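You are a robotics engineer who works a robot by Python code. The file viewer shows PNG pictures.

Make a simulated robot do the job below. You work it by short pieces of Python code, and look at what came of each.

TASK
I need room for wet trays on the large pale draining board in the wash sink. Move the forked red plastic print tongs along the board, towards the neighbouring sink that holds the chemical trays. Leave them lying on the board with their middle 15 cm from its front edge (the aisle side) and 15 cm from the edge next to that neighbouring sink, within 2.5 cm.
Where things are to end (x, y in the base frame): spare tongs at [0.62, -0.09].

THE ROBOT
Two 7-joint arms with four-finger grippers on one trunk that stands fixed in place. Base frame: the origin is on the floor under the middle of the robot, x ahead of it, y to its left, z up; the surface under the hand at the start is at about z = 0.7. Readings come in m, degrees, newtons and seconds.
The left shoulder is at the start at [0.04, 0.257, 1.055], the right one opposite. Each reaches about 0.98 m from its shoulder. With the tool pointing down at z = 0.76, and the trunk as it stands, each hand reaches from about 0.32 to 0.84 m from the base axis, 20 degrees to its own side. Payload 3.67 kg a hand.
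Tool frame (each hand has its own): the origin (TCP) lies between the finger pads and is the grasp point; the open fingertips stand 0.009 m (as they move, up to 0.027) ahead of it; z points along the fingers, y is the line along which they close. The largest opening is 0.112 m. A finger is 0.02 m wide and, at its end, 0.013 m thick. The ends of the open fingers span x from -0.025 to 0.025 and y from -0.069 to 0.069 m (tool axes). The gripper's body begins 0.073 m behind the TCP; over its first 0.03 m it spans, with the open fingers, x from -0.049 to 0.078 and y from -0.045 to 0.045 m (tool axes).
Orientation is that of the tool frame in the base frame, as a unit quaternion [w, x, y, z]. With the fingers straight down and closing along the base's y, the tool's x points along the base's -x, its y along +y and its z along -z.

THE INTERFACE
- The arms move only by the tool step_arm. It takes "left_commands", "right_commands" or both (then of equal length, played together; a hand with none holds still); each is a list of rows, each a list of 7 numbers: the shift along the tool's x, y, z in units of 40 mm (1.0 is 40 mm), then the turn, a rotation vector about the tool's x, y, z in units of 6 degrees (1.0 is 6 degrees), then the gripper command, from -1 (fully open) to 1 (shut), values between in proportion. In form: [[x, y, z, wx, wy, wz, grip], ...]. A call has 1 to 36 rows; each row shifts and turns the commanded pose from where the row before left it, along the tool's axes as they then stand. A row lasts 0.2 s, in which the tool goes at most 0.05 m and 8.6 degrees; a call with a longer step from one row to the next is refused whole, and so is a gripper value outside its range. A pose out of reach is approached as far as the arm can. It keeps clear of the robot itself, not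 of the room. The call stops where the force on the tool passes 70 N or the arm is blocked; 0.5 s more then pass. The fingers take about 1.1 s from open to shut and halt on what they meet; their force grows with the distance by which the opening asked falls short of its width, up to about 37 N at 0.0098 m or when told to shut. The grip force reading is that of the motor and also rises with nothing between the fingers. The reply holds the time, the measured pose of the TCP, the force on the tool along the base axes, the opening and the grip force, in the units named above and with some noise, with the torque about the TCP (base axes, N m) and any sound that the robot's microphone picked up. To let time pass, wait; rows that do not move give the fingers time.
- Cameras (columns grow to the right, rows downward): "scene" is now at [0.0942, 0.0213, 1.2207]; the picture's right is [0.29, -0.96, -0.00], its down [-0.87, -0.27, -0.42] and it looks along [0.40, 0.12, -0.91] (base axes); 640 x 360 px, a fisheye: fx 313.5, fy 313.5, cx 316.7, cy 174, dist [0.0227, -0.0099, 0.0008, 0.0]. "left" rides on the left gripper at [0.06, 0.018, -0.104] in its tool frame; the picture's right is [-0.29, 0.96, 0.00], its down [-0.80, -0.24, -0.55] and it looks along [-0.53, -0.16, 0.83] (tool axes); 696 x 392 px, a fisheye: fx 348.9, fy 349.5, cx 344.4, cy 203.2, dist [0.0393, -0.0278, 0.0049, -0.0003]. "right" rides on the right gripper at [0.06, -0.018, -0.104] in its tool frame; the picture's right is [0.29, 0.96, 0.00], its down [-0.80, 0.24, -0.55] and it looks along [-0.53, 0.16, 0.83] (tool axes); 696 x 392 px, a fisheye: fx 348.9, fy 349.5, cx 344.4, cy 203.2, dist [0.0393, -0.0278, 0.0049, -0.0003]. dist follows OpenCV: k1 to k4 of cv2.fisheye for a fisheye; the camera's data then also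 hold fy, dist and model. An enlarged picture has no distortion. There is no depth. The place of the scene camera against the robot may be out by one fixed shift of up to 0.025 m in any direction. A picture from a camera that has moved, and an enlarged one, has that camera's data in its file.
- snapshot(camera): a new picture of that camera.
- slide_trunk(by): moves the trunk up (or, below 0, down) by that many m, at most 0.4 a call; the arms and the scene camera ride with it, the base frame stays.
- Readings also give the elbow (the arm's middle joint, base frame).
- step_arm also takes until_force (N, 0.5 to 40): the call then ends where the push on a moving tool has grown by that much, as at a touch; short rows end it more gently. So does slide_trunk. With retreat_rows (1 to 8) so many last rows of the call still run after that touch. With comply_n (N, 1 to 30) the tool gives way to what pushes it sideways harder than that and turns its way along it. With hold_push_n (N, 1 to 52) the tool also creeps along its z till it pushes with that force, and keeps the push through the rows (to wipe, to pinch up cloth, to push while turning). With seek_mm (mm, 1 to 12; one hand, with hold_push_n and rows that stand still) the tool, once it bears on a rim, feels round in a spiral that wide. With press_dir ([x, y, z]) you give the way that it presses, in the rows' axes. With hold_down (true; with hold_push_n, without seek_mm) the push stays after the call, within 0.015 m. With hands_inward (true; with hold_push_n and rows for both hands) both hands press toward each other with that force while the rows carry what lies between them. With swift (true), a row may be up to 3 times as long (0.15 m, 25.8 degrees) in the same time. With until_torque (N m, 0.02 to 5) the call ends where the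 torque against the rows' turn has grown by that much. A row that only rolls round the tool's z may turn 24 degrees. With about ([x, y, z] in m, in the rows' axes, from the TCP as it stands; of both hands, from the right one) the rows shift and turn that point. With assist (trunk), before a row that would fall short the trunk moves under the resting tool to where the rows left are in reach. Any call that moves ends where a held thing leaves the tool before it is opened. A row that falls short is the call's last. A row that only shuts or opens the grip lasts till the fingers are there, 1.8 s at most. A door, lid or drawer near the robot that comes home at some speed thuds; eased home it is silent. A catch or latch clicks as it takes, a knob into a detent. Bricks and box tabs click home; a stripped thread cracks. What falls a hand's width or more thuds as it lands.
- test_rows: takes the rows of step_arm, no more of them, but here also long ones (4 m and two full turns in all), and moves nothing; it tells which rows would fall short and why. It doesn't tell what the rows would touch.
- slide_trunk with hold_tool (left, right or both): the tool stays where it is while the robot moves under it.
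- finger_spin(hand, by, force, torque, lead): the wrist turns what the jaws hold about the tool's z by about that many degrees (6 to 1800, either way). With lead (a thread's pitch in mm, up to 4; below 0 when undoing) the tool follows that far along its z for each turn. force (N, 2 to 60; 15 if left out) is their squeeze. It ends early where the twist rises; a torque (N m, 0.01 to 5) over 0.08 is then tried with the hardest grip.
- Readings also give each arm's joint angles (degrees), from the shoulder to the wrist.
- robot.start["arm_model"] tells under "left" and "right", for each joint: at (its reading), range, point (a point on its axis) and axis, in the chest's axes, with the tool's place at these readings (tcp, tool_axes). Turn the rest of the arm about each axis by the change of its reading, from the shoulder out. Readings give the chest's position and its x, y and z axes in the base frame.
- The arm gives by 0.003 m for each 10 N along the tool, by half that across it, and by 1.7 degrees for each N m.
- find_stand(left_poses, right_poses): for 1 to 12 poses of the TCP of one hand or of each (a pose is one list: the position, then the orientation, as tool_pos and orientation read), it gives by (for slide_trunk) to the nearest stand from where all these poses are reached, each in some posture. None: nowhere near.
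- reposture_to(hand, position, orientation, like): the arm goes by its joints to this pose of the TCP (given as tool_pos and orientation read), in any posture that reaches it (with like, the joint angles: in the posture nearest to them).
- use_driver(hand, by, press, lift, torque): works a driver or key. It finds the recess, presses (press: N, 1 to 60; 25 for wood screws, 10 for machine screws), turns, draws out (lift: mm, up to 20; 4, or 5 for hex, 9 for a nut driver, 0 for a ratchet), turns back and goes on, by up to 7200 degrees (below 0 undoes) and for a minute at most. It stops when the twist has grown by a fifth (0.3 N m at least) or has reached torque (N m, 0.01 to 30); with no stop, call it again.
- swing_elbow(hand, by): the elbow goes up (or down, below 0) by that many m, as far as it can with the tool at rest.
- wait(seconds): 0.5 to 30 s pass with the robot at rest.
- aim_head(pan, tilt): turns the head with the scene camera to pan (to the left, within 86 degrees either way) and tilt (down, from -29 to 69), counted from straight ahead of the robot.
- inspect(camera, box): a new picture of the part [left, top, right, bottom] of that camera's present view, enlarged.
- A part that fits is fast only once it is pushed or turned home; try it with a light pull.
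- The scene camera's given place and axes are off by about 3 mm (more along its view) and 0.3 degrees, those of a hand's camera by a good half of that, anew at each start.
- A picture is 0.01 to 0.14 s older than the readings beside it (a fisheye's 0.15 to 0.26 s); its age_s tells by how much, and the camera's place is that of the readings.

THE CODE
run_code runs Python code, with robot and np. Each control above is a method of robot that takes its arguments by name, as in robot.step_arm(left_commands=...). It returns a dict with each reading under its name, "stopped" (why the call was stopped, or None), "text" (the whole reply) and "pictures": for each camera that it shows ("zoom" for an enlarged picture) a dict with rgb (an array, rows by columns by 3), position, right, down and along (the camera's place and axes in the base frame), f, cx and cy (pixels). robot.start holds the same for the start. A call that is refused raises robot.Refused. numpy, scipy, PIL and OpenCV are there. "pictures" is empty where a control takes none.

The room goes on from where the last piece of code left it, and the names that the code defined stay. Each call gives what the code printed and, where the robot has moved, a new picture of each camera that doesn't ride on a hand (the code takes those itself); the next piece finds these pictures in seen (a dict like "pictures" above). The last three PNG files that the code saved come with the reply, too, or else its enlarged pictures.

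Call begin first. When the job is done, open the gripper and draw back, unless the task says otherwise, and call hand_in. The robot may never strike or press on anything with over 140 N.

Request:
begin()

```text
The code runs in /workdir/runs/start0.
time: 0.0
left_tool_pos: [0.5734, 0.3044, 0.9237]
left_orientation: [-0.001, 0.0, 1.0, 0.0]
left_contact_force: [0.3, 0.2, -0.2]
left_torque: [0.01, -0.02, 0.03]
left_finger_gap: 0.112
left_finger_force: 0.0
left_joint angles: [67.5, 51.0, -48.1, 98.9, 78.6, -115.2, 40.2]
left_elbow: [0.2717, 0.5139, 0.9841]
right_tool_pos: [0.5389, -0.2285, 0.9697]
right_orientation: [-0.001, 0.001, 1.0, 0.0]
right_contact_force: [0.0, 0.4, 0.9]
right_torque: [0.0, -0.01, 0.03]
right_finger_gap: 0.112
right_finger_force: 0.1
right_joint angles: [79.0, 48.2, -57.3, 104.3, -91.6, 115.2, -126.5]
right_elbow: [0.291, -0.5016, 1.0245]
trunk travel left (down, up): [-0.175, 0.339]
chest position: [0.0047, -0.0001, 1.0554]
chest axes: [[1.0, 0.0, -0.0048], [0.0, 1.0, -0.0002], [0.0048, 0.0002, 1.0]]
head pan, tilt: [17.1, 64.9]
at 0 s; pictures: scene
```

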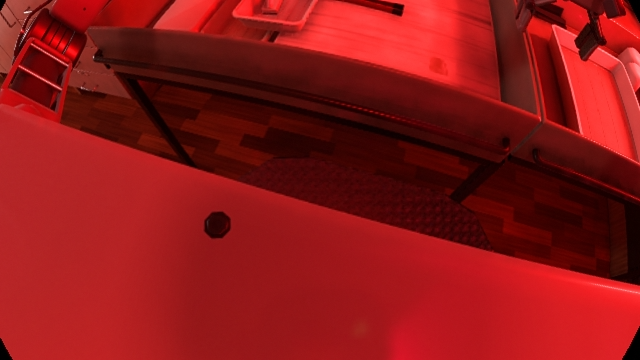

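```python
from PIL import Image
import cv2
print(robot.start.keys())
r=robot.aim_head(pan=0,tilt=40)
print(r['text'])
def save(p,name,gain=True):
    Image.fromarray(p['rgb']).save(name)
l=robot.snapshot(camera='left'); rr=robot.snapshot(camera='right')
print(l['pictures'].keys())
save(l['pictures']['left'],'left.png'); save(rr['pictures']['right'],'right.png')
print({k:v for k,v in l['pictures']['left'].items() if k!='rgb'})
```

```text
dict_keys(['stopped', 'text', 'time', 'left_tool_pos', 'left_orientation', 'left_contact_force', 'left_torque', 'left_finger_gap', 'left_finger_force', 'left_joint angles', 'left_elbow', 'right_tool_pos', 'right_orientation', 'right_contact_force', 'right_torque', 'right_finger_gap', 'right_finger_force', 'right_joint angles', 'right_elbow', 'trunk travel left (down, up)', 'chest position', 'chest axes', 'head pan, tilt', 'pictures', 'arm_model'])
time: 1.3
left_tool_pos: [0.5735, 0.3042, 0.9235]
left_orientation: [-0.001, 0.0, 1.0, 0.0]
left_contact_force: [-1.1, -0.1, -0.1]
left_torque: [0.01, 0.05, -0.01]
left_finger_gap: 0.112
left_finger_force: 0.0
left_joint angles: [67.5, 50.9, -48.1, 98.9, 78.6, -115.3, 40.2]
left_elbow: [0.2717, 0.5139, 0.9841]
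right_tool_pos: [0.5391, -0.2286, 0.9693]
right_orientation: [-0.001, 0.001, 1.0, 0.0]
right_contact_force: [0.0, -0.4, -0.4]
right_torque: [0.0, 0.04, -0.01]
right_finger_gap: 0.112
right_finger_force: 0.2
right_joint angles: [79.0, 48.2, -57.4, 104.2, -91.6, 115.3, -126.5]
right_elbow: [0.291, -0.5016, 1.0245]
trunk travel left (down, up): [-0.175, 0.339]
chest position: [0.0047, -0.0002, 1.0554]
chest axes: [[1.0, 0.0, -0.0048], [0.0, 1.0, -0.0002], [0.0048, 0.0002, 1.0]]
head pan, tilt: [-0.1, 39.9]
dict_keys(['left'])
{'position': array([0.5149, 0.3215, 1.0267]), 'right': array([ 0.2882,  0.9576, -0.0015]), 'down': array([ 0.7982, -0.2394,  0.5528]), 'along': array([ 0.529 , -0.1606, -0.8332]), 'f': 348.9, 'cx': 344.4, 'cy': 203.2, 'fy': 349.5, 'dist': array([ 0.0393, -0.0278,  0.0049, -0.0003]), 'model': 'fisheye', 'age_s': 0.193}
at 1 s; pictures: scene, left.png, right.png
```

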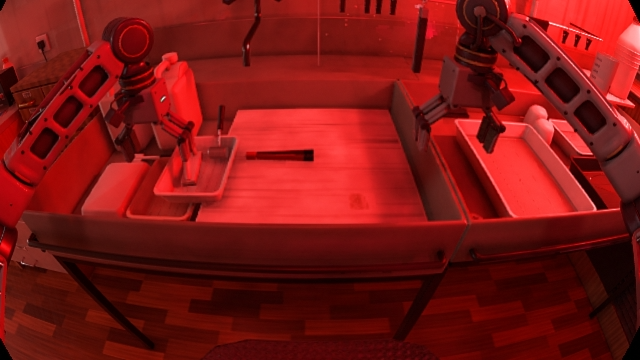

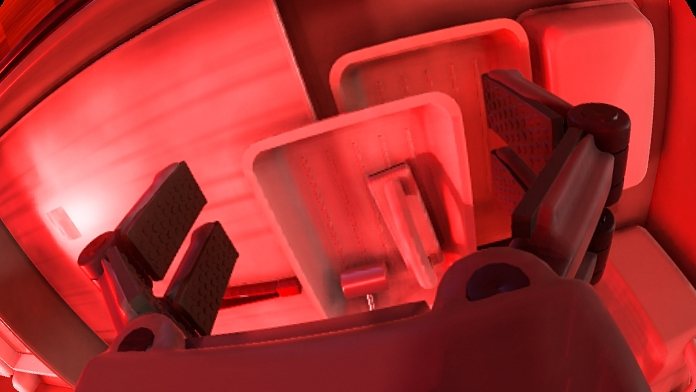

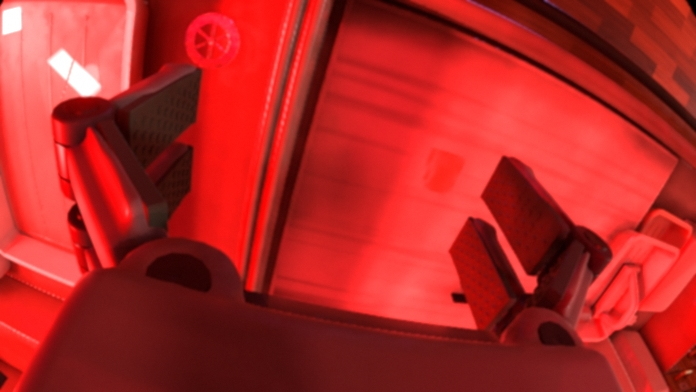

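```python
z=robot.inspect(camera='scene',box=[225,120,345,188]); save(z['pictures']['zoom'],'z1.png'); Z1=z['pictures']['zoom']
print({k:v for k,v in Z1.items() if k!='rgb'},Z1['rgb'].shape)
z=robot.inspect(camera='scene',box=[160,70,480,250]); save(z['pictures']['zoom'],'z2.png'); Z2=z['pictures']['zoom']
print({k:v for k,v in Z2.items() if k!='rgb'})
S0=robot.snapshot(camera='scene')['pictures']['scene']
print({k:v for k,v in S0.items() if k!='rgb'})
```

```text
{'position': array([1.3030e-01, 2.0000e-04, 1.2594e+00]), 'right': array([-9.e-04, -1.e+00,  2.e-04]), 'down': array([-6.454e-01,  4.000e-04, -7.638e-01]), 'along': array([ 0.7638, -0.0008, -0.6454]), 'f': 1622.3, 'cx': 492.0, 'cy': 427.4, 'age_s': 0.237} (640, 640, 3)
{'position': array([1.3030e-01, 2.0000e-04, 1.2594e+00]), 'right': array([-9.e-04, -1.e+00,  2.e-04]), 'down': array([-6.454e-01,  4.000e-04, -7.638e-01]), 'along': array([ 0.7638, -0.0008, -0.6454]), 'f': 552.7, 'cx': 311.9, 'cy': 349.4, 'age_s': 0.237}
{'position': array([1.3030e-01, 2.0000e-04, 1.2594e+00]), 'right': array([-9.e-04, -1.e+00,  2.e-04]), 'down': array([-6.454e-01,  4.000e-04, -7.638e-01]), 'along': array([ 0.7638, -0.0008, -0.6454]), 'f': 313.5, 'cx': 316.7, 'cy': 174.0, 'fy': 313.5, 'dist': array([ 0.0227, -0.0099,  0.0008,  0.    ]), 'model': 'fisheye', 'age_s': 0.237}
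at 1 s; pictures: z1.png, z2.png
```

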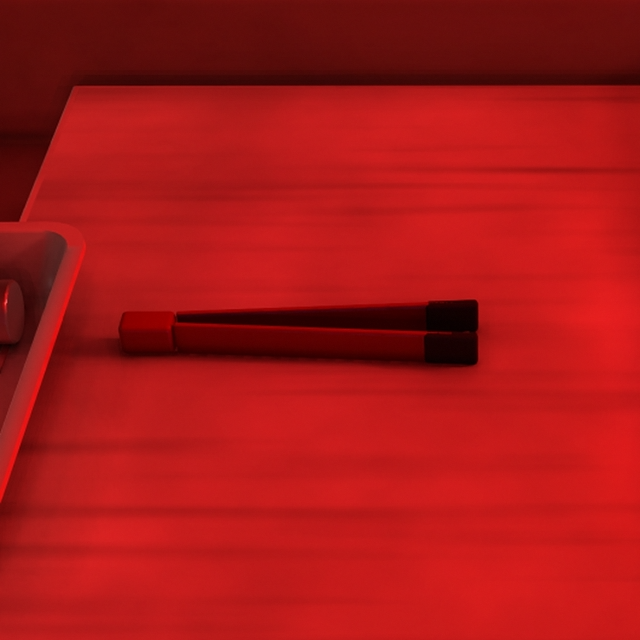

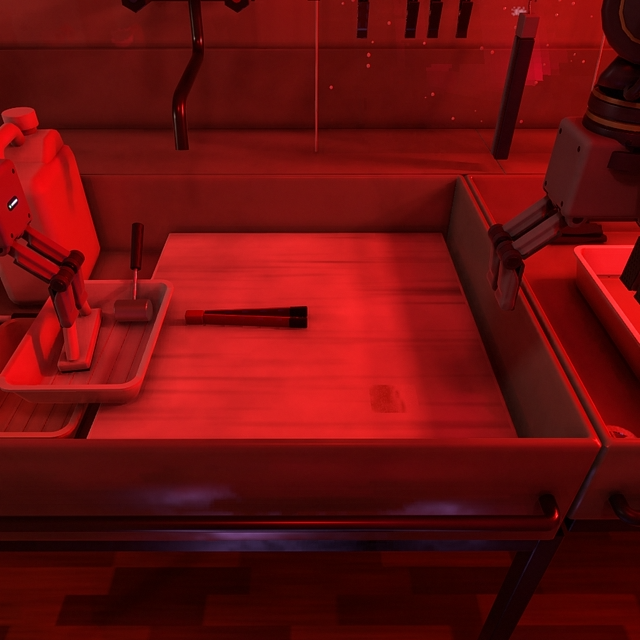

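```python
from scipy.spatial.transform import Rotation as R
def ray(p,u,v):
    if p.get('model')=='fisheye':
        K=np.array([[p['f'],0,p['cx']],[0,p['fy'],p['cy']],[0,0,1]])
        x,y=cv2.fisheye.undistortPoints(np.array([[[u,v]]],float),K,np.array(p['dist'],float))[0,0]
    else:
        x=(u-p['cx'])/p['f']; y=(v-p['cy'])/p['f']
    d=x*np.array(p['right'])+y*np.array(p['down'])+np.array(p['along'])
    return np.array(p['position']),d/np.linalg.norm(d)
def onz(p,u,v,z):
    o,d=ray(p,u,v); return o+d*(z-o[2])/d[2]
def proj(p,P):
    q=np.array(P)-p['position']; c=np.array([q@p['right'],q@p['down'],q@p['along']])
    if p.get('model')=='fisheye':
        r=np.hypot(c[0],c[1]); th=np.arctan2(r,c[2]); k=p['dist']
        td=th*(1+k[0]*th**2+k[1]*th**4+k[2]*th**6+k[3]*th**8)
        return np.array([p['f']*td*c[0]/r+p['cx'],p['fy']*td*c[1]/r+p['cy']])
    return np.array([p['f']*c[0]/c[2]+p['cx'],p['f']*c[1]/c[2]+p['cy']])
def tri(obs):
    A=np.zeros((3,3));b=np.zeros(3)
    for p,u,v in obs:
        o,d=ray(p,u,v); M=np.eye(3)-np.outer(d,d); A+=M;b+=M@o
    P=np.linalg.solve(A,b)
    return P,[np.round(proj(p,P)-[u,v],1) for p,u,v in obs]
np.set_printoptions(precision=4,suppress=True)
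L0=l['pictures']['left']; R0=rr['pictures']['right']
for zz in (0.68,0.70,0.72):
    print(zz,'hinge',onz(Z1,120,335,zz),'tips',onz(Z1,478,315,zz),onz(Z1,478,350,zz))
    print(' board',onz(Z2,169,233,zz),onz(Z2,443,233,zz),onz(Z2,515,437,zz),onz(Z2,88,437,zz))
print(tri([(Z1,120,330),(L0,299,286)]))
print(tri([(Z2,388,399),(L0,64,222),(R0,443,170)]))
```

```text
0.68 hinge [0.9011 0.2201 0.68  ] tips [0.921  0.0078 0.68  ] [0.8863 0.0076 0.68  ]
 board [1.2063 0.3083 0.68  ] [ 1.206  -0.2845  0.68  ] [ 0.6302 -0.2782  0.68  ] [0.6306 0.3058 0.68  ]
0.7 hinge [0.8745 0.2125 0.7   ] tips [0.8937 0.0076 0.7   ] [0.8602 0.0074 0.7   ]
 board [1.1692 0.2976 0.7   ] [ 1.1689 -0.2747  0.7   ] [ 0.6129 -0.2686  0.7   ] [0.6133 0.2953 0.7   ]
0.72 hinge [0.8479 0.2049 0.72  ] tips [0.8664 0.0073 0.72  ] [0.8341 0.0071 0.72  ]
 board [1.132 0.287 0.72 ] [ 1.1317 -0.2649  0.72  ] [ 0.5957 -0.259   0.72  ] [0.596  0.2847 0.72  ]
(array([0.7795, 0.1881, 0.7659]), [array([-3.7, 13.6]), array([-0.5,  6.4])])
(array([ 0.6207, -0.0936,  0.7478]), [array([-2.9,  8.6]), array([-3.1,  4.1]), array([-1.9,  5.6])])
at 1 s; pictures: none, as the robot has not moved
```

```python
def q2R(q): return R.from_quat([q[1],q[2],q[3],q[0]])
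def R2q(r):
    q=r.as_quat(); return [float(q[3]),float(q[0]),float(q[1]),float(q[2])]
def down(yaw):  # yaw about base z from the start orientation
    return R.from_euler('z',yaw,degrees=True)*q2R([0,0,1,0])
state=r
def rows_to(p0,R0_,p1,R1,grip,step=0.03,ang=6,n=None):
    p0=np.array(p0,float);p1=np.array(p1,float)
    rv=(R0_.inv()*R1).as_rotvec()
    if n is None: n=int(max(1,np.ceil(np.linalg.norm(p1-p0)/step),np.ceil(np.degrees(np.linalg.norm(rv))/ang)))
    rows=[];Rc=R0_
    for i in range(n):
        d=Rc.inv().apply((p1-p0)/n)/0.04
        rows.append([*map(float,d),*map(float,np.degrees(rv/n)/6),float(grip)])
        Rc=Rc*R.from_rotvec(rv/n)
    return rows
def show(s,h):
    print('t',s['time'],'stopped',s['stopped'],'pos',s[h+'_tool_pos'],'q',s[h+'_orientation'],'F',s[h+'_contact_force'],'gap',s[h+'_finger_gap'],'gf',s[h+'_finger_force'],'elbow',s[h+'_elbow'],'j',s[h+'_joint angles'])
def move(h,p1,R1,grip,step=0.03,ang=6,test=False,**kw):
    global state
    rows=rows_to(state[h+'_tool_pos'],q2R(state[h+'_orientation']),p1,R1,grip,step,ang)
    if test:
        t=robot.test_rows(**{h+'_commands':rows}); print(t['text']); return t
    state=robot.step_arm(**{h+'_commands':rows},**kw); show(state,h); return state
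for h in ('left','right'):
  for yaw in (90,-90):
    print(h,yaw)
    p=[[0.80,0.10,0.92],[0.80,0.10,0.755],[0.80,0.10,0.85],[0.62,-0.09,0.85],[0.62,-0.09,0.755]]
    rows=[];pc=state[h+'_tool_pos'];Rc=q2R(state[h+'_orientation'])
    for pp in p:
        rows+=rows_to(pc,Rc,pp,down(yaw),-1,step=0.08,ang=20);pc=pp;Rc=down(yaw)
    print(len(rows),robot.test_rows(**{h+'_commands':rows})['text'])
```

```text
left 90
16 left hand would fall short: row 5, 6, 7, 8, 9, 10, 11 (row 5: the arm is stretched; short by 0.029 m and 8.0 degrees; another posture of the arm reaches the last pose; with assist the robot looks for a place from which the rows are in reach)
left -90
16 left hand would fall short: row 5, 6, 7, 8, 9, 10, 11 (row 5: the arm is stretched; short by 0.029 m and 9.0 degrees; another posture of the arm reaches the last pose; with assist the robot looks for a place from which the rows are in reach)
right 90
17 right hand would fall short: row 3, 4, 5, 6, 7, 8, 9, 10, 11, 12, 13, 14, 15, 16, 17 (row 3: joint 7 at its end (1 is at the shoulder); short by 0.016 m and 4.0 degrees; another posture of the arm reaches the last pose; with assist the robot looks for a place from which the rows are in reach)
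right -90
17 right hand would fall short: row 5, 6, 7, 8, 9, 10, 11, 12 (row 5: the arm is stretched; short by 0.032 m and 7.0 degrees; another posture of the arm reaches the last pose; with assist the robot looks for a place from which the rows are in reach)
at 1 s; pictures: scene
```

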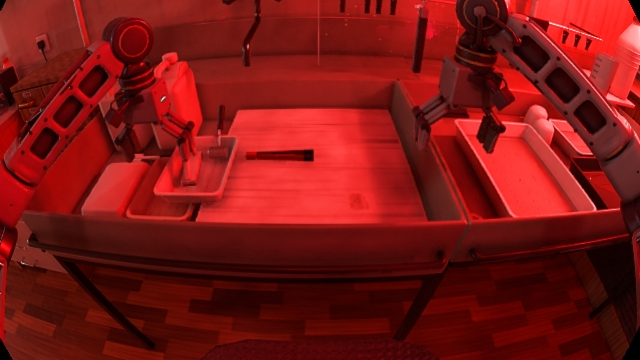

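```python
for yaw in (90,-90):
    move('left',[0.70,0.12,0.93],down(yaw),-1,test=True)
for x in (0.76,0.78,0.80,0.82):
  for yaw in (90,-90):
    print(x,yaw,robot.find_stand(left_poses=[[x,0.11,0.755,*R2q(down(yaw))],[x,0.11,0.80,*R2q(down(yaw))],[0.62,-0.09,0.755,*R2q(down(yaw))]])['text'])
```

```text
every row is in reach
every row is in reach
0.76 90 by: None
0.76 -90 by: None
0.78 90 by: None
0.78 -90 by: None
0.8 90 by: None
0.8 -90 by: None
0.82 90 by: None
0.82 -90 by: None
at 1 s; pictures: scene
```

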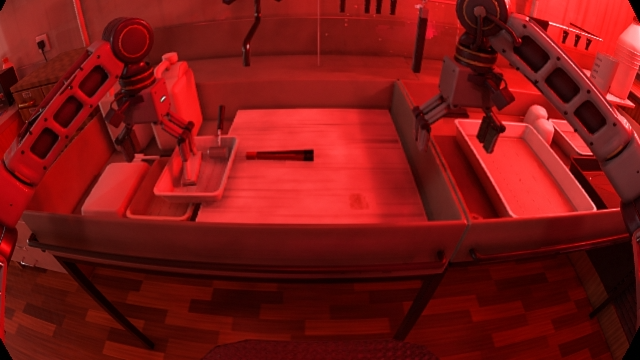

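```python
for h in ('left','right'):
  for yaw in (90,-90):
    out=[]
    for p in ([0.72,0.11,0.755],[0.74,0.11,0.755],[0.76,0.11,0.755],[0.78,0.11,0.755],[0.80,0.11,0.755],[0.62,-0.09,0.755]):
        out.append(robot.find_stand(**{h+'_poses':[[*p,*R2q(down(yaw))]]})['text'])
    print(h,yaw,out)
print(robot.start['arm_model']['left'])
```

```text
left 90 ['by: 0.0', 'by: -0.1', 'by: None', 'by: None', 'by: None', 'by: 0.0']
left -90 ['by: 0.0', 'by: -0.1', 'by: None', 'by: None', 'by: None', 'by: 0.0']
right 90 ['by: None', 'by: None', 'by: None', 'by: None', 'by: None', 'by: 0.0']
right -90 ['by: None', 'by: None', 'by: None', 'by: None', 'by: None', 'by: 0.0']
{'at': [67.51, 50.97, -48.07, 98.93, 78.58, -115.25, 40.16], 'range': [[-66.0, 170.0], [-23.0, 147.0], [-147.0, 147.0], [2.0, 144.0], [-164.0, 164.0], [-115.0, 115.0], [-172.0, 172.0]], 'point': [[0.035, 0.1808, 0.0011], [0.035, 0.2563, 0.0012], [0.0964, 0.3382, -0.0239], [0.2653, 0.5142, -0.0695], [0.3758, 0.4621, -0.0199], [0.5626, 0.3035, 0.0975], [0.5631, 0.3036, 0.0425]], 'axis': [[0.0, -1.0, -0.0002], [0.378, -0.0002, 0.9258], [-0.5829, -0.7769, 0.2379], [0.1993, -0.4205, -0.8851], [-0.6876, 0.5835, -0.4321], [-0.6449, -0.7642, -0.0058], [-0.0085, -0.0004, 1.0]], 'slides': [False, False, False, False, False, False, False], 'tcp': [0.5645, 0.3036, -0.124], 'tool_axes': [[-1.0, 0.0, -0.0085], [0.0, 1.0, 0.0004], [0.0085, 0.0004, -1.0]]}
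at 1 s; pictures: scene
```

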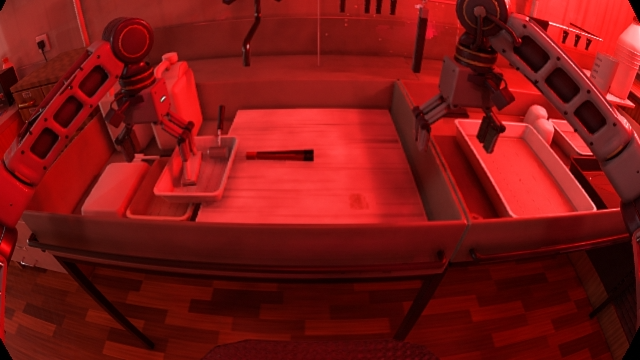

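```python
move('left',[0.70,0.12,0.94],down(90),-1)
L1=robot.snapshot(camera='left')['pictures']['left']; save(L1,'left.png')
```

```text
t 5.0 stopped None pos [0.7004, 0.1201, 0.9377] q [0.003, -0.707, 0.707, 0.0] F [0.3, -0.3, 0.7] gap 0.112 gf 0.0 elbow [0.3802, 0.3497, 1.0569] j [89.1, 19.8, -70.6, 62.2, 79.6, -106.2, 130.7]
at 5 s; pictures: scene, left.png
```

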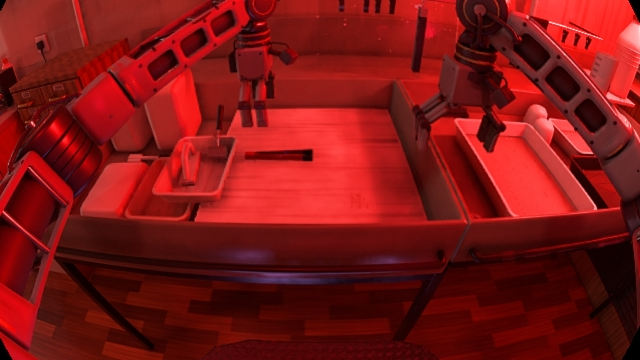

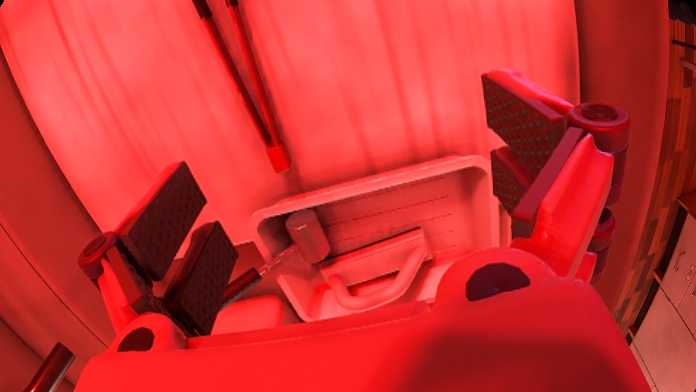

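```python
ZL1=robot.inspect(camera='left',box=[170,0,350,180])['pictures']['zoom']; save(ZL1,'z1.png')
move('left',[0.70,0.02,0.90],down(90),-1)
robot.wait(seconds=0.5)
L2=robot.snapshot(camera='left')['pictures']['left']; save(L2,'left.png')
ZL2=robot.inspect(camera='left',box=[170,40,390,260])['pictures']['zoom']; save(ZL2,'z2.png')
```

```text
t 6.9 stopped None pos [0.6979, 0.0172, 0.9041] q [-0.001, -0.706, 0.708, -0.002] F [-0.5, -0.2, -0.4] gap 0.112 gf 0.1 elbow [0.3917, 0.2736, 1.0476] j [87.0, 7.9, -71.5, 54.9, 76.9, -102.5, 134.9]
at 7 s; pictures: scene, z1.png, left.png, z2.png
```

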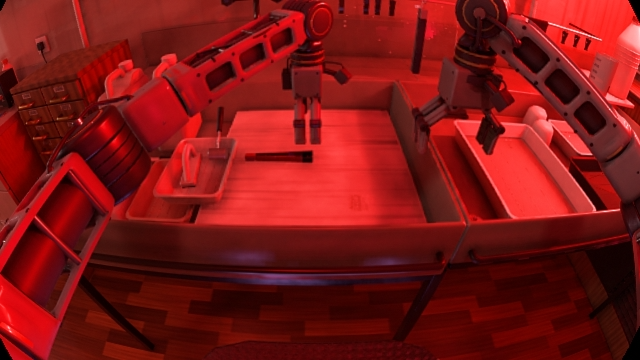

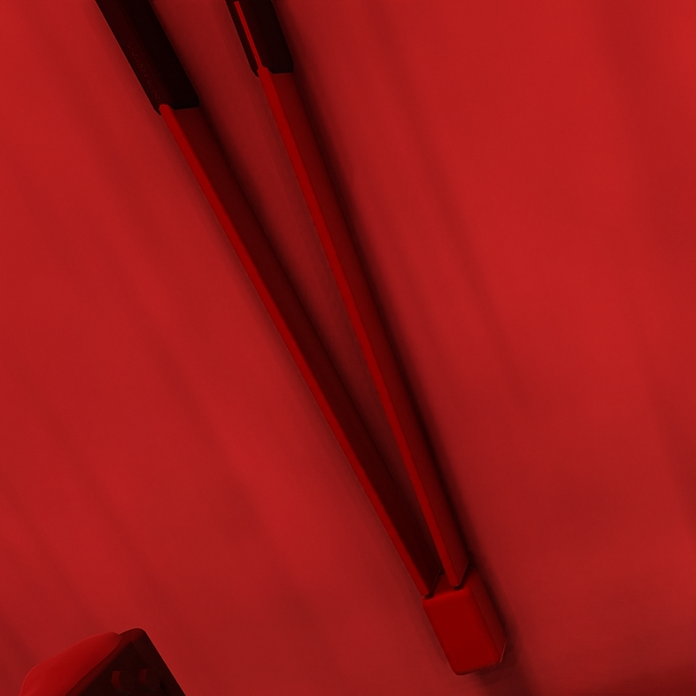

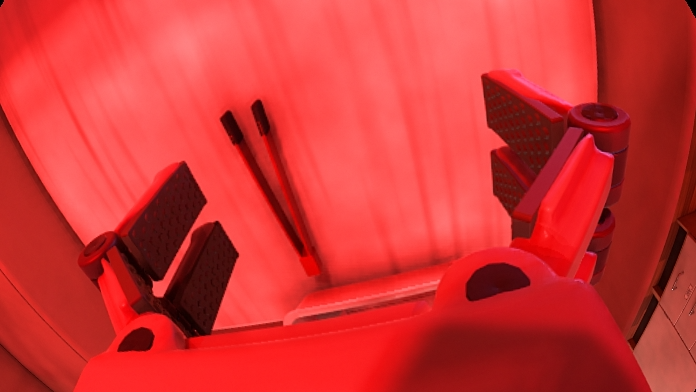

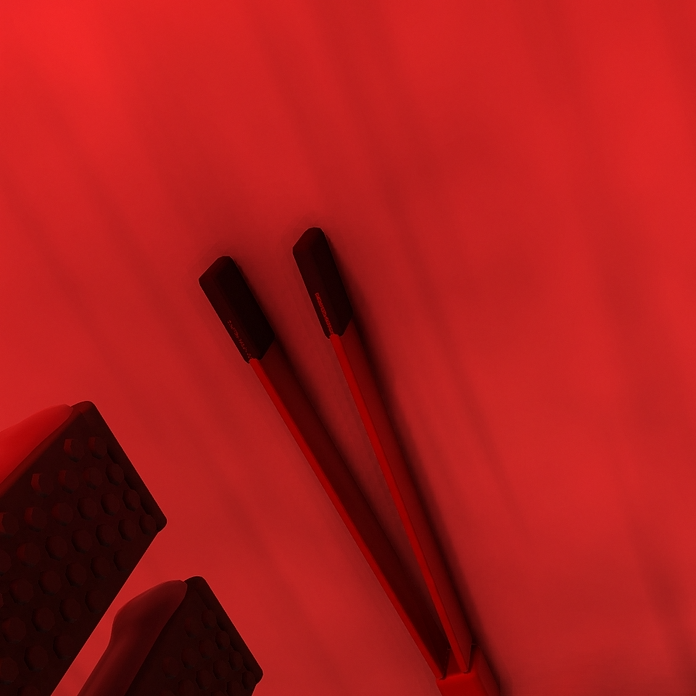

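```python
# far leg: top of black/red junction ; near leg junction; hinge junction of far leg
print('far junction',tri([(ZL1,164,106),(ZL2,253,360)]), tri([(ZL1,164,106),(ZL2,253,360),(Z1,427,303)]))
print('near junction',tri([(ZL1,263,70),(ZL2,334,336)]), tri([(ZL1,263,70),(ZL2,334,336),(Z1,425,334)]))
print('hinge far',tri([(ZL1,429,595),(ZL2,441,679)]), tri([(ZL1,429,595),(ZL2,441,679),(Z1,177,313)]))
print('hinge near',tri([(ZL1,455,587),(ZL2,464,672)]), tri([(ZL1,455,587),(ZL2,464,672),(Z1,177,323)]))
```

```text
far junction (array([0.7942, 0.036 , 0.76  ]), [array([-0.9,  0. ]), array([ 0.8, -0.1])]) (array([0.7857, 0.033 , 0.783 ]), [array([-16.8, -25.5]), array([ 1.2, 16.9]), array([-2.2,  5.8])])
near junction (array([0.7699, 0.0363, 0.7592]), [array([-1.3,  0.1]), array([ 1.1, -0.2])]) (array([0.7638, 0.0334, 0.7806]), [array([-15.1, -24.5]), array([ 1.7, 15.4]), array([-2.3,  5.1])])
hinge far (array([0.787 , 0.1638, 0.7581]), [array([-2. ,  0.5]), array([ 1.6, -0.5])]) (array([0.7803, 0.1538, 0.7793]), [array([-9.7, -5.5]), array([ 2.9, 17.6]), array([4.6, 8.3])])
hinge near (array([0.7789, 0.1641, 0.7569]), [array([-1.1,  0.3]), array([ 0.9, -0.2])]) (array([0.7724, 0.1531, 0.7793]), [array([-9.1, -7.8]), array([ 2.3, 17.8]), array([3.7, 7.8])])
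at 7 s; pictures: none, as the robot has not moved
```

```python
zb=0.742
print('tips top',onz(ZL2,203,277,0.76),onz(ZL2,296,245,0.76),'hinge end',onz(ZL1,458,673,0.759),onz(ZL1,498,664,0.759))
for zz in (0.738,0.742,0.746):
    print(zz,'tip bottoms',onz(ZL2,229,257,zz),onz(ZL2,320,228,zz))
print('R0 right edge',[onz(R0,u,v,zb) for u,v in [(345,10),(310,105),(285,200),(270,285)]])
print('R0 front edge',[onz(R0,u,v,zb) for u,v in [(420,8),(520,55),(600,105),(675,162)]])
print('L0 left edge',[onz(L0,u,v,zb) for u,v in [(275,5),(316,115)]])
R1=robot.snapshot(camera='right')['pictures']['right']
Image.fromarray(R1['rgb']).resize((1392,784),Image.LANCZOS).save('right.png')
```

```text
tips top [0.7962 0.0108 0.76  ] [0.7689 0.0102 0.76  ] hinge end [0.7881 0.1895 0.759 ] [0.7754 0.1901 0.759 ]
0.738 tip bottoms [0.7965 0.0125 0.738 ] [0.7683 0.0125 0.738 ]
0.742 tip bottoms [0.7948 0.0116 0.742 ] [0.767  0.0117 0.742 ]
0.746 tip bottoms [0.7931 0.0108 0.746 ] [0.7657 0.0108 0.746 ]
R0 right edge [array([ 0.4905, -0.2421,  0.742 ]), array([ 0.588 , -0.2487,  0.742 ]), array([ 0.7042, -0.2494,  0.742 ]), array([ 0.8499, -0.2436,  0.742 ])]
R0 front edge [array([ 0.4668, -0.1783,  0.742 ]), array([ 0.4699, -0.0664,  0.742 ]), array([0.475 , 0.0602, 0.742 ]), array([0.4804, 0.2623, 0.742 ])]
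L0 left edge [array([0.5041, 0.2682, 0.742 ]), array([0.6022, 0.2694, 0.742 ])]
at 7 s; pictures: right.png
```

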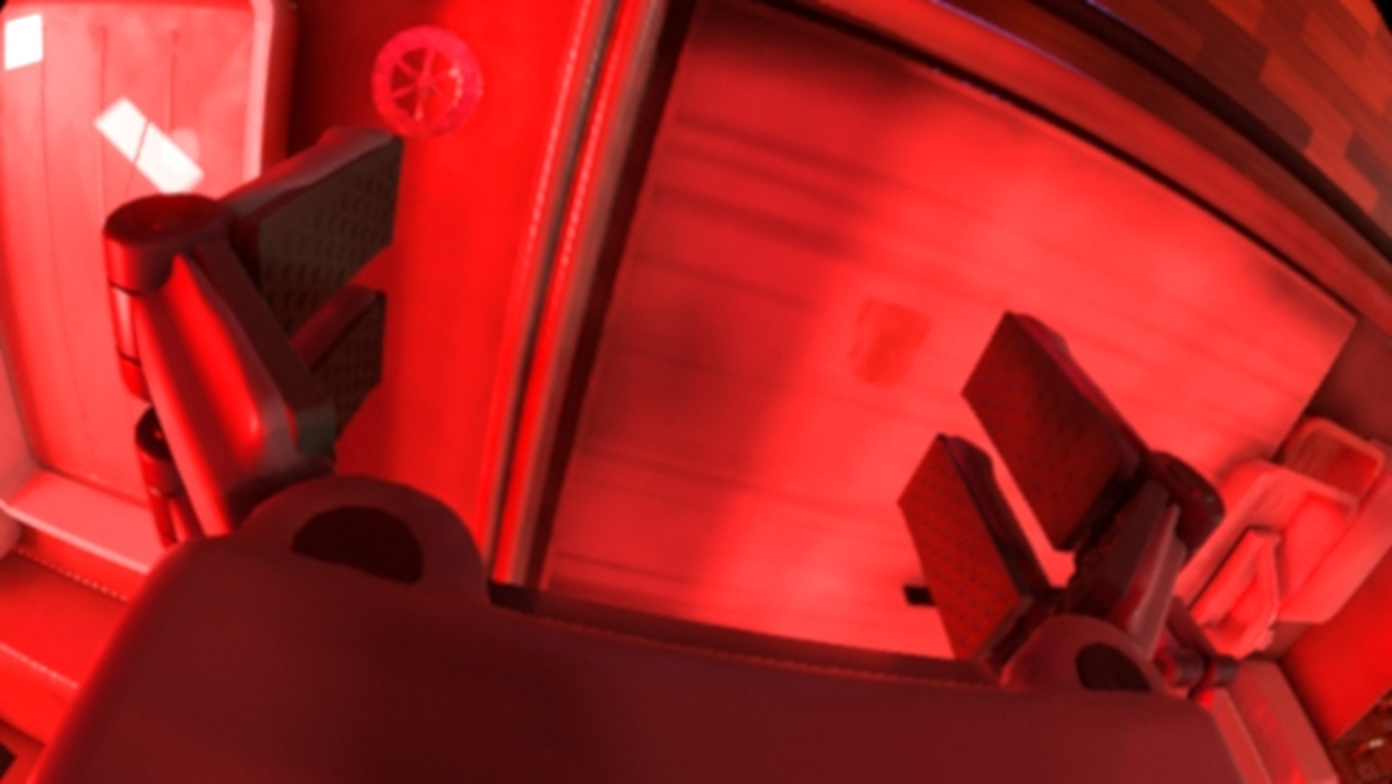

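```python
ZR=robot.inspect(camera='right',box=[393,120,493,220])['pictures']['zoom']
def enh(p):
    a=p['rgb'][...,0].astype(float); lo,hi=np.percentile(a,[0.5,99.5]); return Image.fromarray(np.clip((a-lo)/(hi-lo)*255,0,255).astype('uint8'))
enh(ZR).save('z1.png')
ZS=robot.inspect(camera='scene',box=[330,172,390,232])['pictures']['zoom']; enh(ZS).save('z2.png')
print(onz(R1,443,170,0.742))
```

```text
[ 0.6161 -0.0942  0.742 ]
at 7 s; pictures: z1.png, z2.png
```

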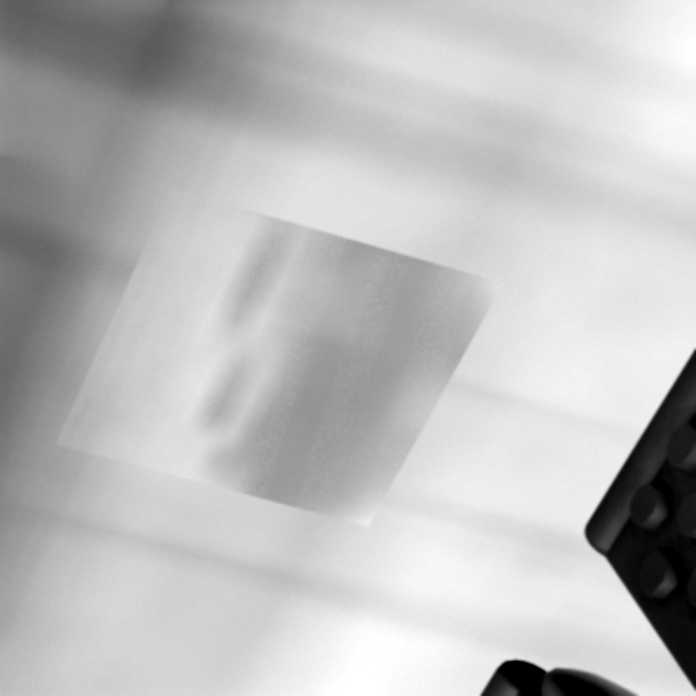

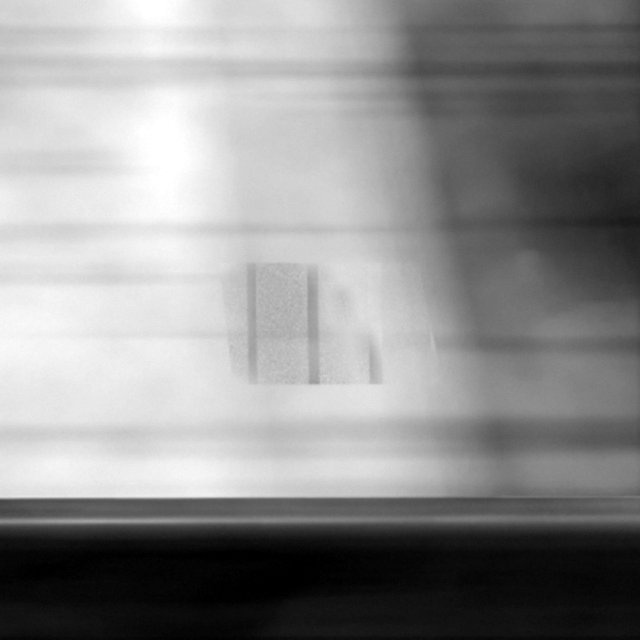

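```python
def lean(a,yaw=90): return R.from_euler('y',-a,degrees=True)*down(yaw)
print(lean(10).as_matrix())
for a in (4,6,8,10,12,15):
    Rl=lean(a); zt=Rl.apply([0,0,1])
    g=np.array([0.782,0.105,0.75])-0.02*zt
    rows=[];pc=state['left_tool_pos'];Rc=q2R(state['left_orientation'])
    for pp in (g-0.07*zt,g,g+[0,0,0.05],[0.62,-0.085,0.82],[0.62,-0.085,0.77]):
        rows+=rows_to(pc,Rc,pp,Rl,0,step=0.04,ang=8);pc=pp;Rc=Rl
    print(a,g,len(rows),robot.test_rows(left_commands=rows)['text'])
```

```text
[[-0.     -0.9848  0.1736]
 [-1.      0.     -0.    ]
 [-0.     -0.1736 -0.9848]]
4 [0.7806 0.105  0.77  ] 17 every row is in reach
6 [0.7799 0.105  0.7699] 17 every row is in reach
8 [0.7792 0.105  0.7698] 17 every row is in reach
10 [0.7785 0.105  0.7697] 17 every row is in reach
12 [0.7778 0.105  0.7696] 17 every row is in reach
15 [0.7768 0.105  0.7693] 17 every row is in reach
at 7 s; pictures: scene
```

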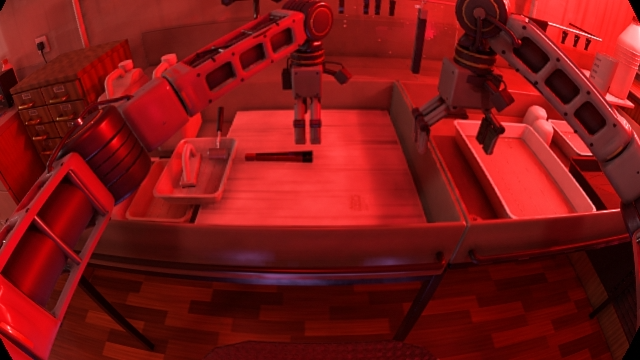

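```python
move('right',[0.52,-0.35,0.98],down(0),-1,test=True)
move('right',[0.52,-0.35,0.98],down(0),-1)
Rl=lean(7); zt=Rl.apply([0,0,1])
g=np.array([0.782,0.103,0.75])-0.02*zt
move('left',g-0.055*zt,Rl,0.0,step=0.02)
state=robot.wait(seconds=0.6); show(state,'left')
L3=robot.snapshot(camera='left')['pictures']['left']; save(L3,'left.png')
ZL3=robot.inspect(camera='left',box=[170,0,520,350])['pictures']['zoom']; save(ZL3,'z1.png')
```

```text
every row is in reach
t 9.6 stopped None pos [0.517, -0.3513, 0.9815] q [-0.001, 0.001, 1.0, 0.0] F [0.3, 0.5, -1.4] gap 0.112 gf 0.1 elbow [0.21, -0.569, 1.0584] j [84.0, 66.0, -62.7, 106.4, -86.2, 111.4, -139.5]
t 11.4 stopped None pos [0.7749, 0.1061, 0.8266] q [0.042, -0.705, 0.706, -0.042] F [0.3, -0.3, 0.7] gap 0.0558 gf 0.2 elbow [0.391, 0.2928, 1.0201] j [82.5, 11.2, -73.0, 45.5, 70.1, -89.7, 122.0]
t 12.1 stopped None pos [0.7748, 0.1057, 0.827] q [0.043, -0.704, 0.707, -0.042] F [0.2, 0.1, -0.3] gap 0.0558 gf 0.1 elbow [0.391, 0.2959, 1.0204] j [82.6, 11.2, -73.0, 45.6, 70.0, -89.7, 122.1]
at 12 s; pictures: scene, left.png, z1.png
```

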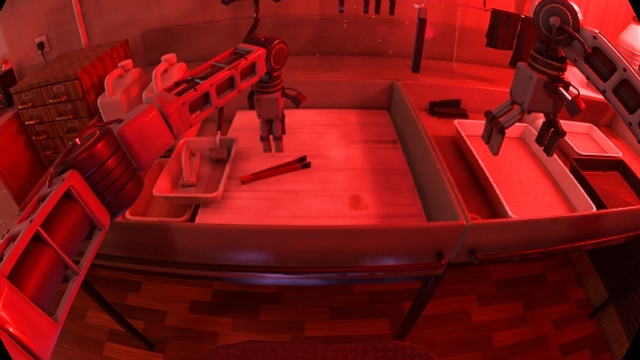

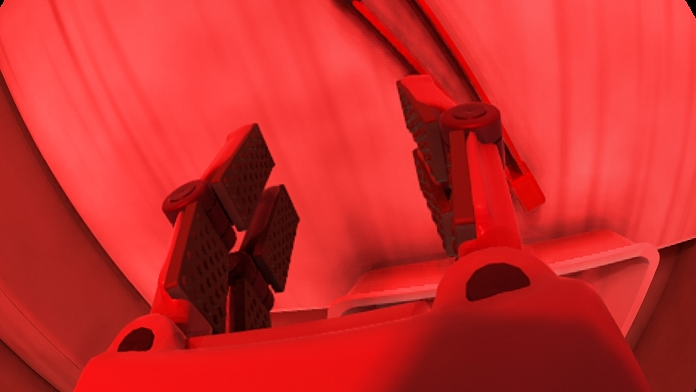

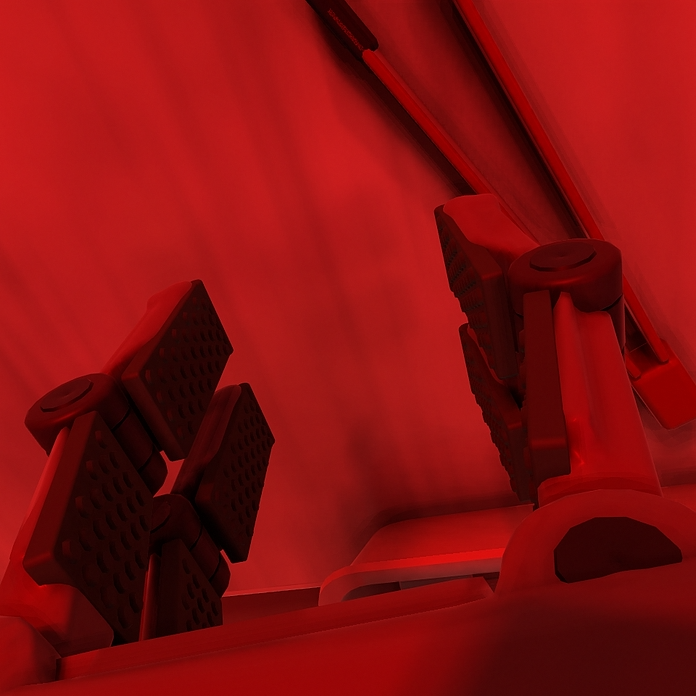

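```python
A=robot.inspect(camera='scene',box=[220,110,340,230])['pictures']['zoom']
state=robot.wait(seconds=2); print(state['text'])
B=robot.inspect(camera='scene',box=[220,110,340,230])['pictures']['zoom']; save(B,'z1.png')
print('diff',np.abs(A['rgb'].astype(int)-B['rgb']).mean())
move('left',[0.71,0.03,0.90],down(90),-1,step=0.02)
state=robot.wait(seconds=0.6)
L4=robot.snapshot(camera='left')['pictures']['left']; save(L4,'left.png')
ZL4=robot.inspect(camera='left',box=[250,60,490,300])['pictures']['zoom']; save(ZL4,'z2.png')
```

```text
time: 14.1
left_tool_pos: [0.7748, 0.1056, 0.827]
left_orientation: [0.043, -0.704, 0.707, -0.042]
left_contact_force: [-0.7, -0.5, 0.5]
left_mean force: [0.04, -0.18, -0.09]
left_torque: [-0.04, 0.0, 0.02]
left_finger_gap: 0.0558
left_finger_force: 0.0
left_joint angles: [82.6, 11.2, -73.0, 45.6, 70.0, -89.7, 122.1]
left_elbow: [0.391, 0.2959, 1.0204]
right_tool_pos: [0.517, -0.3515, 0.9814]
right_orientation: [-0.001, 0.001, 1.0, 0.0]
right_contact_force: [-0.4, 0.0, 0.4]
right_mean force: [-0.07, 0.14, -0.05]
right_torque: [-0.01, 0.01, 0.03]
right_finger_gap: 0.112
right_finger_force: 0.0
right_joint angles: [84.6, 65.8, -62.6, 106.1, -85.9, 112.1, -139.5]
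right_elbow: [0.2118, -0.5629, 1.0538]
trunk travel left (down, up): [-0.175, 0.339]
chest position: [0.0059, -0.0009, 1.0543]
chest axes: [[1.0, 0.0, -0.0053], [0.0, 1.0, 0.0014], [0.0053, -0.0014, 1.0]]
head pan, tilt: [-0.1, 39.9]
diff 2.084417317708333
t 16.0 stopped None pos [0.7062, 0.0285, 0.8963] q [0.0, 0.709, -0.705, -0.001] F [0.0, -0.3, 0.2] gap 0.1115 gf 0.0 elbow [0.3919, 0.2771, 1.0503] j [87.8, 8.3, -73.5, 52.9, 78.1, -101.3, 133.4]
at 17 s; pictures: scene, z1.png, left.png, z2.png
```

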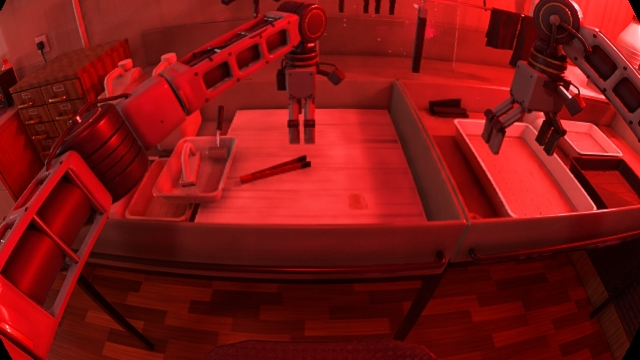

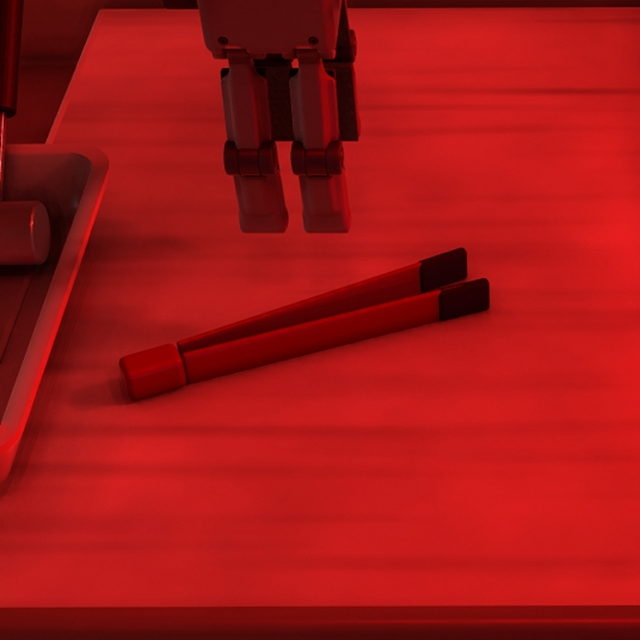

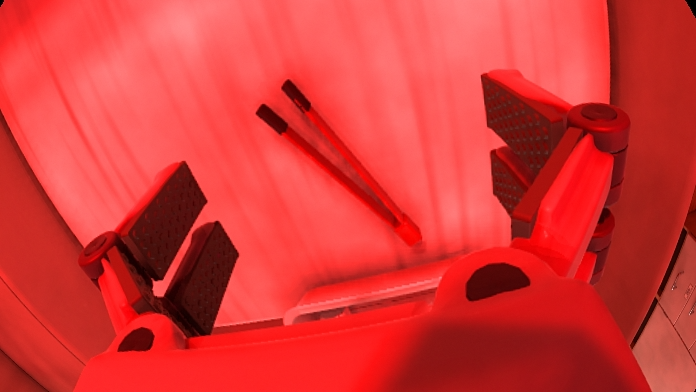

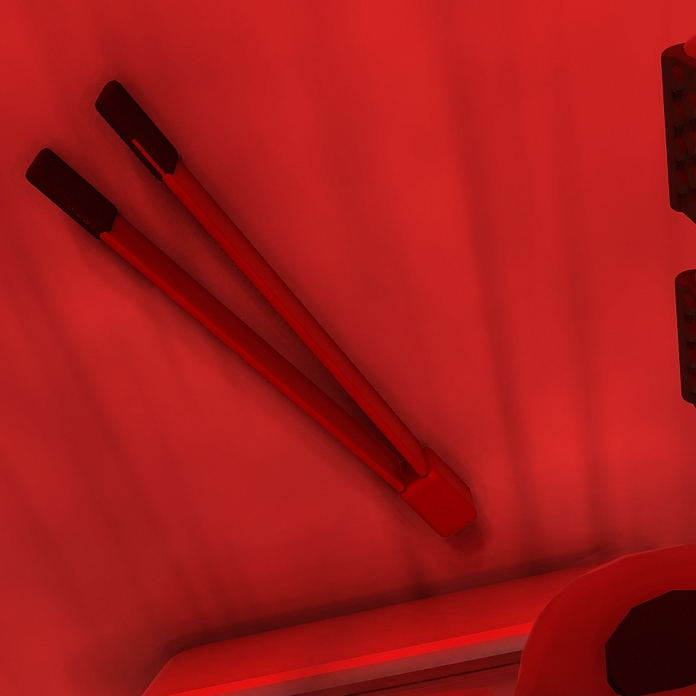

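```python
print('far junction',tri([(ZL3,367,53),(ZL4,103,235)]))
print('near hinge junction',tri([(ZL3,665,360),(ZL4,423,474)]))
zt_=0.759
t1=onz(ZL4,28,177,zt_);t2=onz(ZL4,98,105,zt_);h1=onz(ZL4,445,536,zt_);h2=onz(ZL4,476,515,zt_)
print(t1,t2,h1,h2)
tip=(t1+t2)/2;hin=(h1+h2)/2;mid=(tip+hin)/2;ax=hin-tip
print('mid',mid,'len',np.linalg.norm(ax),'angle from +y',np.degrees(np.arctan2(-ax[0],ax[1])))
print('tray rim',onz(ZL4,300,672,0.78),onz(ZL4,520,628,0.78))
```

```text
far junction (array([0.7606, 0.0499, 0.7568]), [array([1.9, 0.6]), array([-1.8, -0.4])])
near hinge junction (array([0.6906, 0.1594, 0.7552]), [array([-0.4, -0.8]), array([0.4, 0.8])])
[0.7725 0.0286 0.759 ] [0.7474 0.0164 0.759 ] [0.6885 0.1843 0.759 ] [0.6768 0.1781 0.759 ]
mid [0.7213 0.1019 0.759 ] len 0.17656016402480887 angle from +y 25.9674517451678
tray rim [0.7484 0.2127 0.78  ] [0.6716 0.2129 0.78  ]
at 17 s; pictures: none, as the robot has not moved
```

```python
Rg=down(116); G=np.array([0.7208,0.1028,0.77])
move('left',[G[0],G[1],0.86],Rg,0.0,test=True)
move('left',[G[0],G[1],0.86],Rg,0.0,step=0.02)
move('left',[G[0],G[1],0.815],Rg,0.0,step=0.012)
state=robot.wait(seconds=0.6); show(state,'left')
L5=robot.snapshot(camera='left')['pictures']['left']
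im=L5['rgb'].copy()
for P in (t1,t2,h1,h2,mid):
    u,v=proj(L5,P); cv2.circle(im,(int(u),int(v)),3,(0,255,0),-1)
Image.fromarray(im).save('left.png')
B=robot.inspect(camera='scene',box=[220,110,340,230])['pictures']['zoom']; save(B,'z1.png')
```

```text
every row is in reach
t 18.1 stopped None pos [0.7221, 0.1027, 0.861] q [0.002, 0.849, -0.528, -0.001] F [0.6, 0.5, -0.7] gap 0.0559 gf 0.1 elbow [0.3839, 0.3201, 1.0275] j [83.7, 15.5, -71.5, 55.5, 75.4, -99.9, 153.9]
t 19.2 stopped None pos [0.7215, 0.1031, 0.8141] q [-0.001, 0.846, -0.533, 0.002] F [-0.5, -0.3, -0.2] gap 0.0559 gf 0.1 elbow [0.3825, 0.3273, 1.0011] j [79.8, 16.3, -72.1, 56.8, 73.3, -96.5, 153.6]
t 19.8 stopped None pos [0.7213, 0.103, 0.8143] q [-0.001, 0.846, -0.533, 0.002] F [0.7, 0.0, 0.4] gap 0.0559 gf 0.1 elbow [0.3825, 0.3273, 1.0011] j [79.8, 16.3, -72.1, 56.8, 73.3, -96.5, 153.6]
at 20 s; pictures: scene, left.png, z1.png
```

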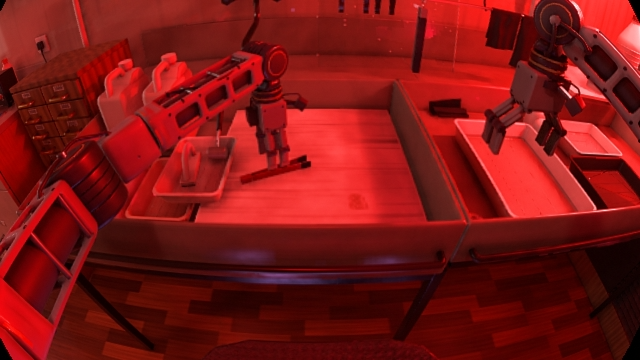

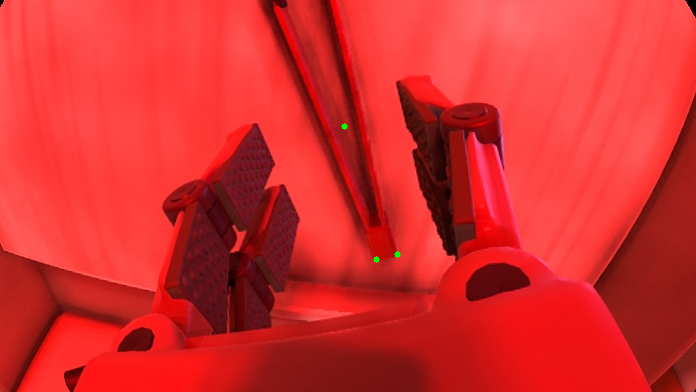

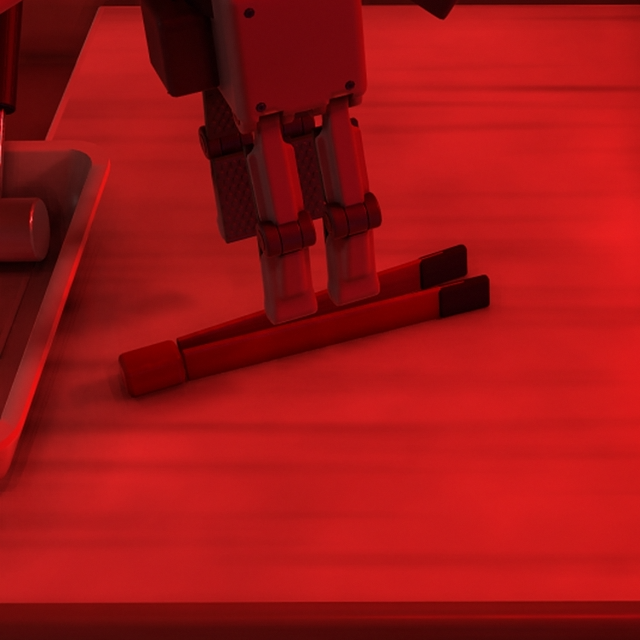

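```python
move('left',[G[0],G[1],0.778],Rg,0.0,step=0.008,until_force=4)
move('left',[G[0],G[1],0.757],Rg,0.0,step=0.002,until_force=2.5)
print(state['text'])
ztouch=state['left_tool_pos'][2]
move('left',[G[0],G[1],ztouch+0.006],Rg,0.0,step=0.003)
L6=robot.snapshot(camera='left')['pictures']['left']; save(L6,'left.png')
B=robot.inspect(camera='scene',box=[220,110,340,230])['pictures']['zoom']; save(B,'z1.png')
```

```text
t 21.7 stopped None pos [0.7214, 0.1036, 0.7785] q [-0.001, 0.848, -0.529, 0.0] F [-0.5, -0.2, 0.1] gap 0.0559 gf 0.0 elbow [0.3812, 0.3249, 0.9844] j [77.0, 15.9, -72.5, 55.8, 71.7, -93.9, 153.5]
t 23.4 stopped stopped in row 6 (left hand): the force on the tool changed by as much as was asked; the commanded pose now lies on the row's line, as far along as the tool got pos [0.7204, 0.1035, 0.7712] q [-0.001, 0.848, -0.529, 0.0] F [-0.2, -0.4, -0.1] gap 0.0559 gf 0.1 elbow [0.3788, 0.3225, 0.9826] j [76.5, 15.9, -72.5, 55.8, 71.3, -93.4, 153.4]
time: 23.4
left_tool_pos: [0.7204, 0.1035, 0.7712]
left_orientation: [-0.001, 0.848, -0.529, 0.0]
left_contact_force: [-0.2, -0.4, -0.1]
left_torque: [0.01, 0.01, 0.04]
left_finger_gap: 0.0559
left_finger_force: 0.1
left_joint angles: [76.5, 15.9, -72.5, 55.8, 71.3, -93.4, 153.4]
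left_elbow: [0.3788, 0.3225, 0.9826]
right_tool_pos: [0.517, -0.3515, 0.9813]
right_orientation: [-0.001, 0.001, 1.0, 0.0]
right_contact_force: [-0.3, -0.8, 0.4]
right_torque: [-0.02, -0.01, 0.01]
right_finger_gap: 0.112
right_finger_force: 0.2
right_joint angles: [85.3, 65.8, -63.1, 105.9, -85.6, 112.1, -139.5]
right_elbow: [0.2118, -0.5629, 1.0538]
left joints allow a turn about the tool's z of: [320.0, -20.0]
trunk travel left (down, up): [-0.173, 0.341]
chest position: [0.0049, -0.0013, 1.0527]
chest axes: [[1.0, -0.0001, -0.0052], [0.0001, 1.0, 0.0013], [0.0052, -0.0013, 1.0]]
head pan, tilt: [-0.1, 39.9]
stopped in row 6 (left hand): the force on the tool changed by as much as was asked; the commanded pose now lies on the row's line, as far along as the tool got
t 24.4 stopped None pos [0.7215, 0.1038, 0.7765] q [-0.001, 0.848, -0.529, 0.0] F [0.5, 0.7, 0.1] gap 0.0559 gf 0.0 elbow [0.3811, 0.3226, 0.9837] j [76.8, 15.6, -72.2, 55.6, 71.3, -93.9, 153.4]
at 24 s; pictures: scene, left.png, z1.png
```

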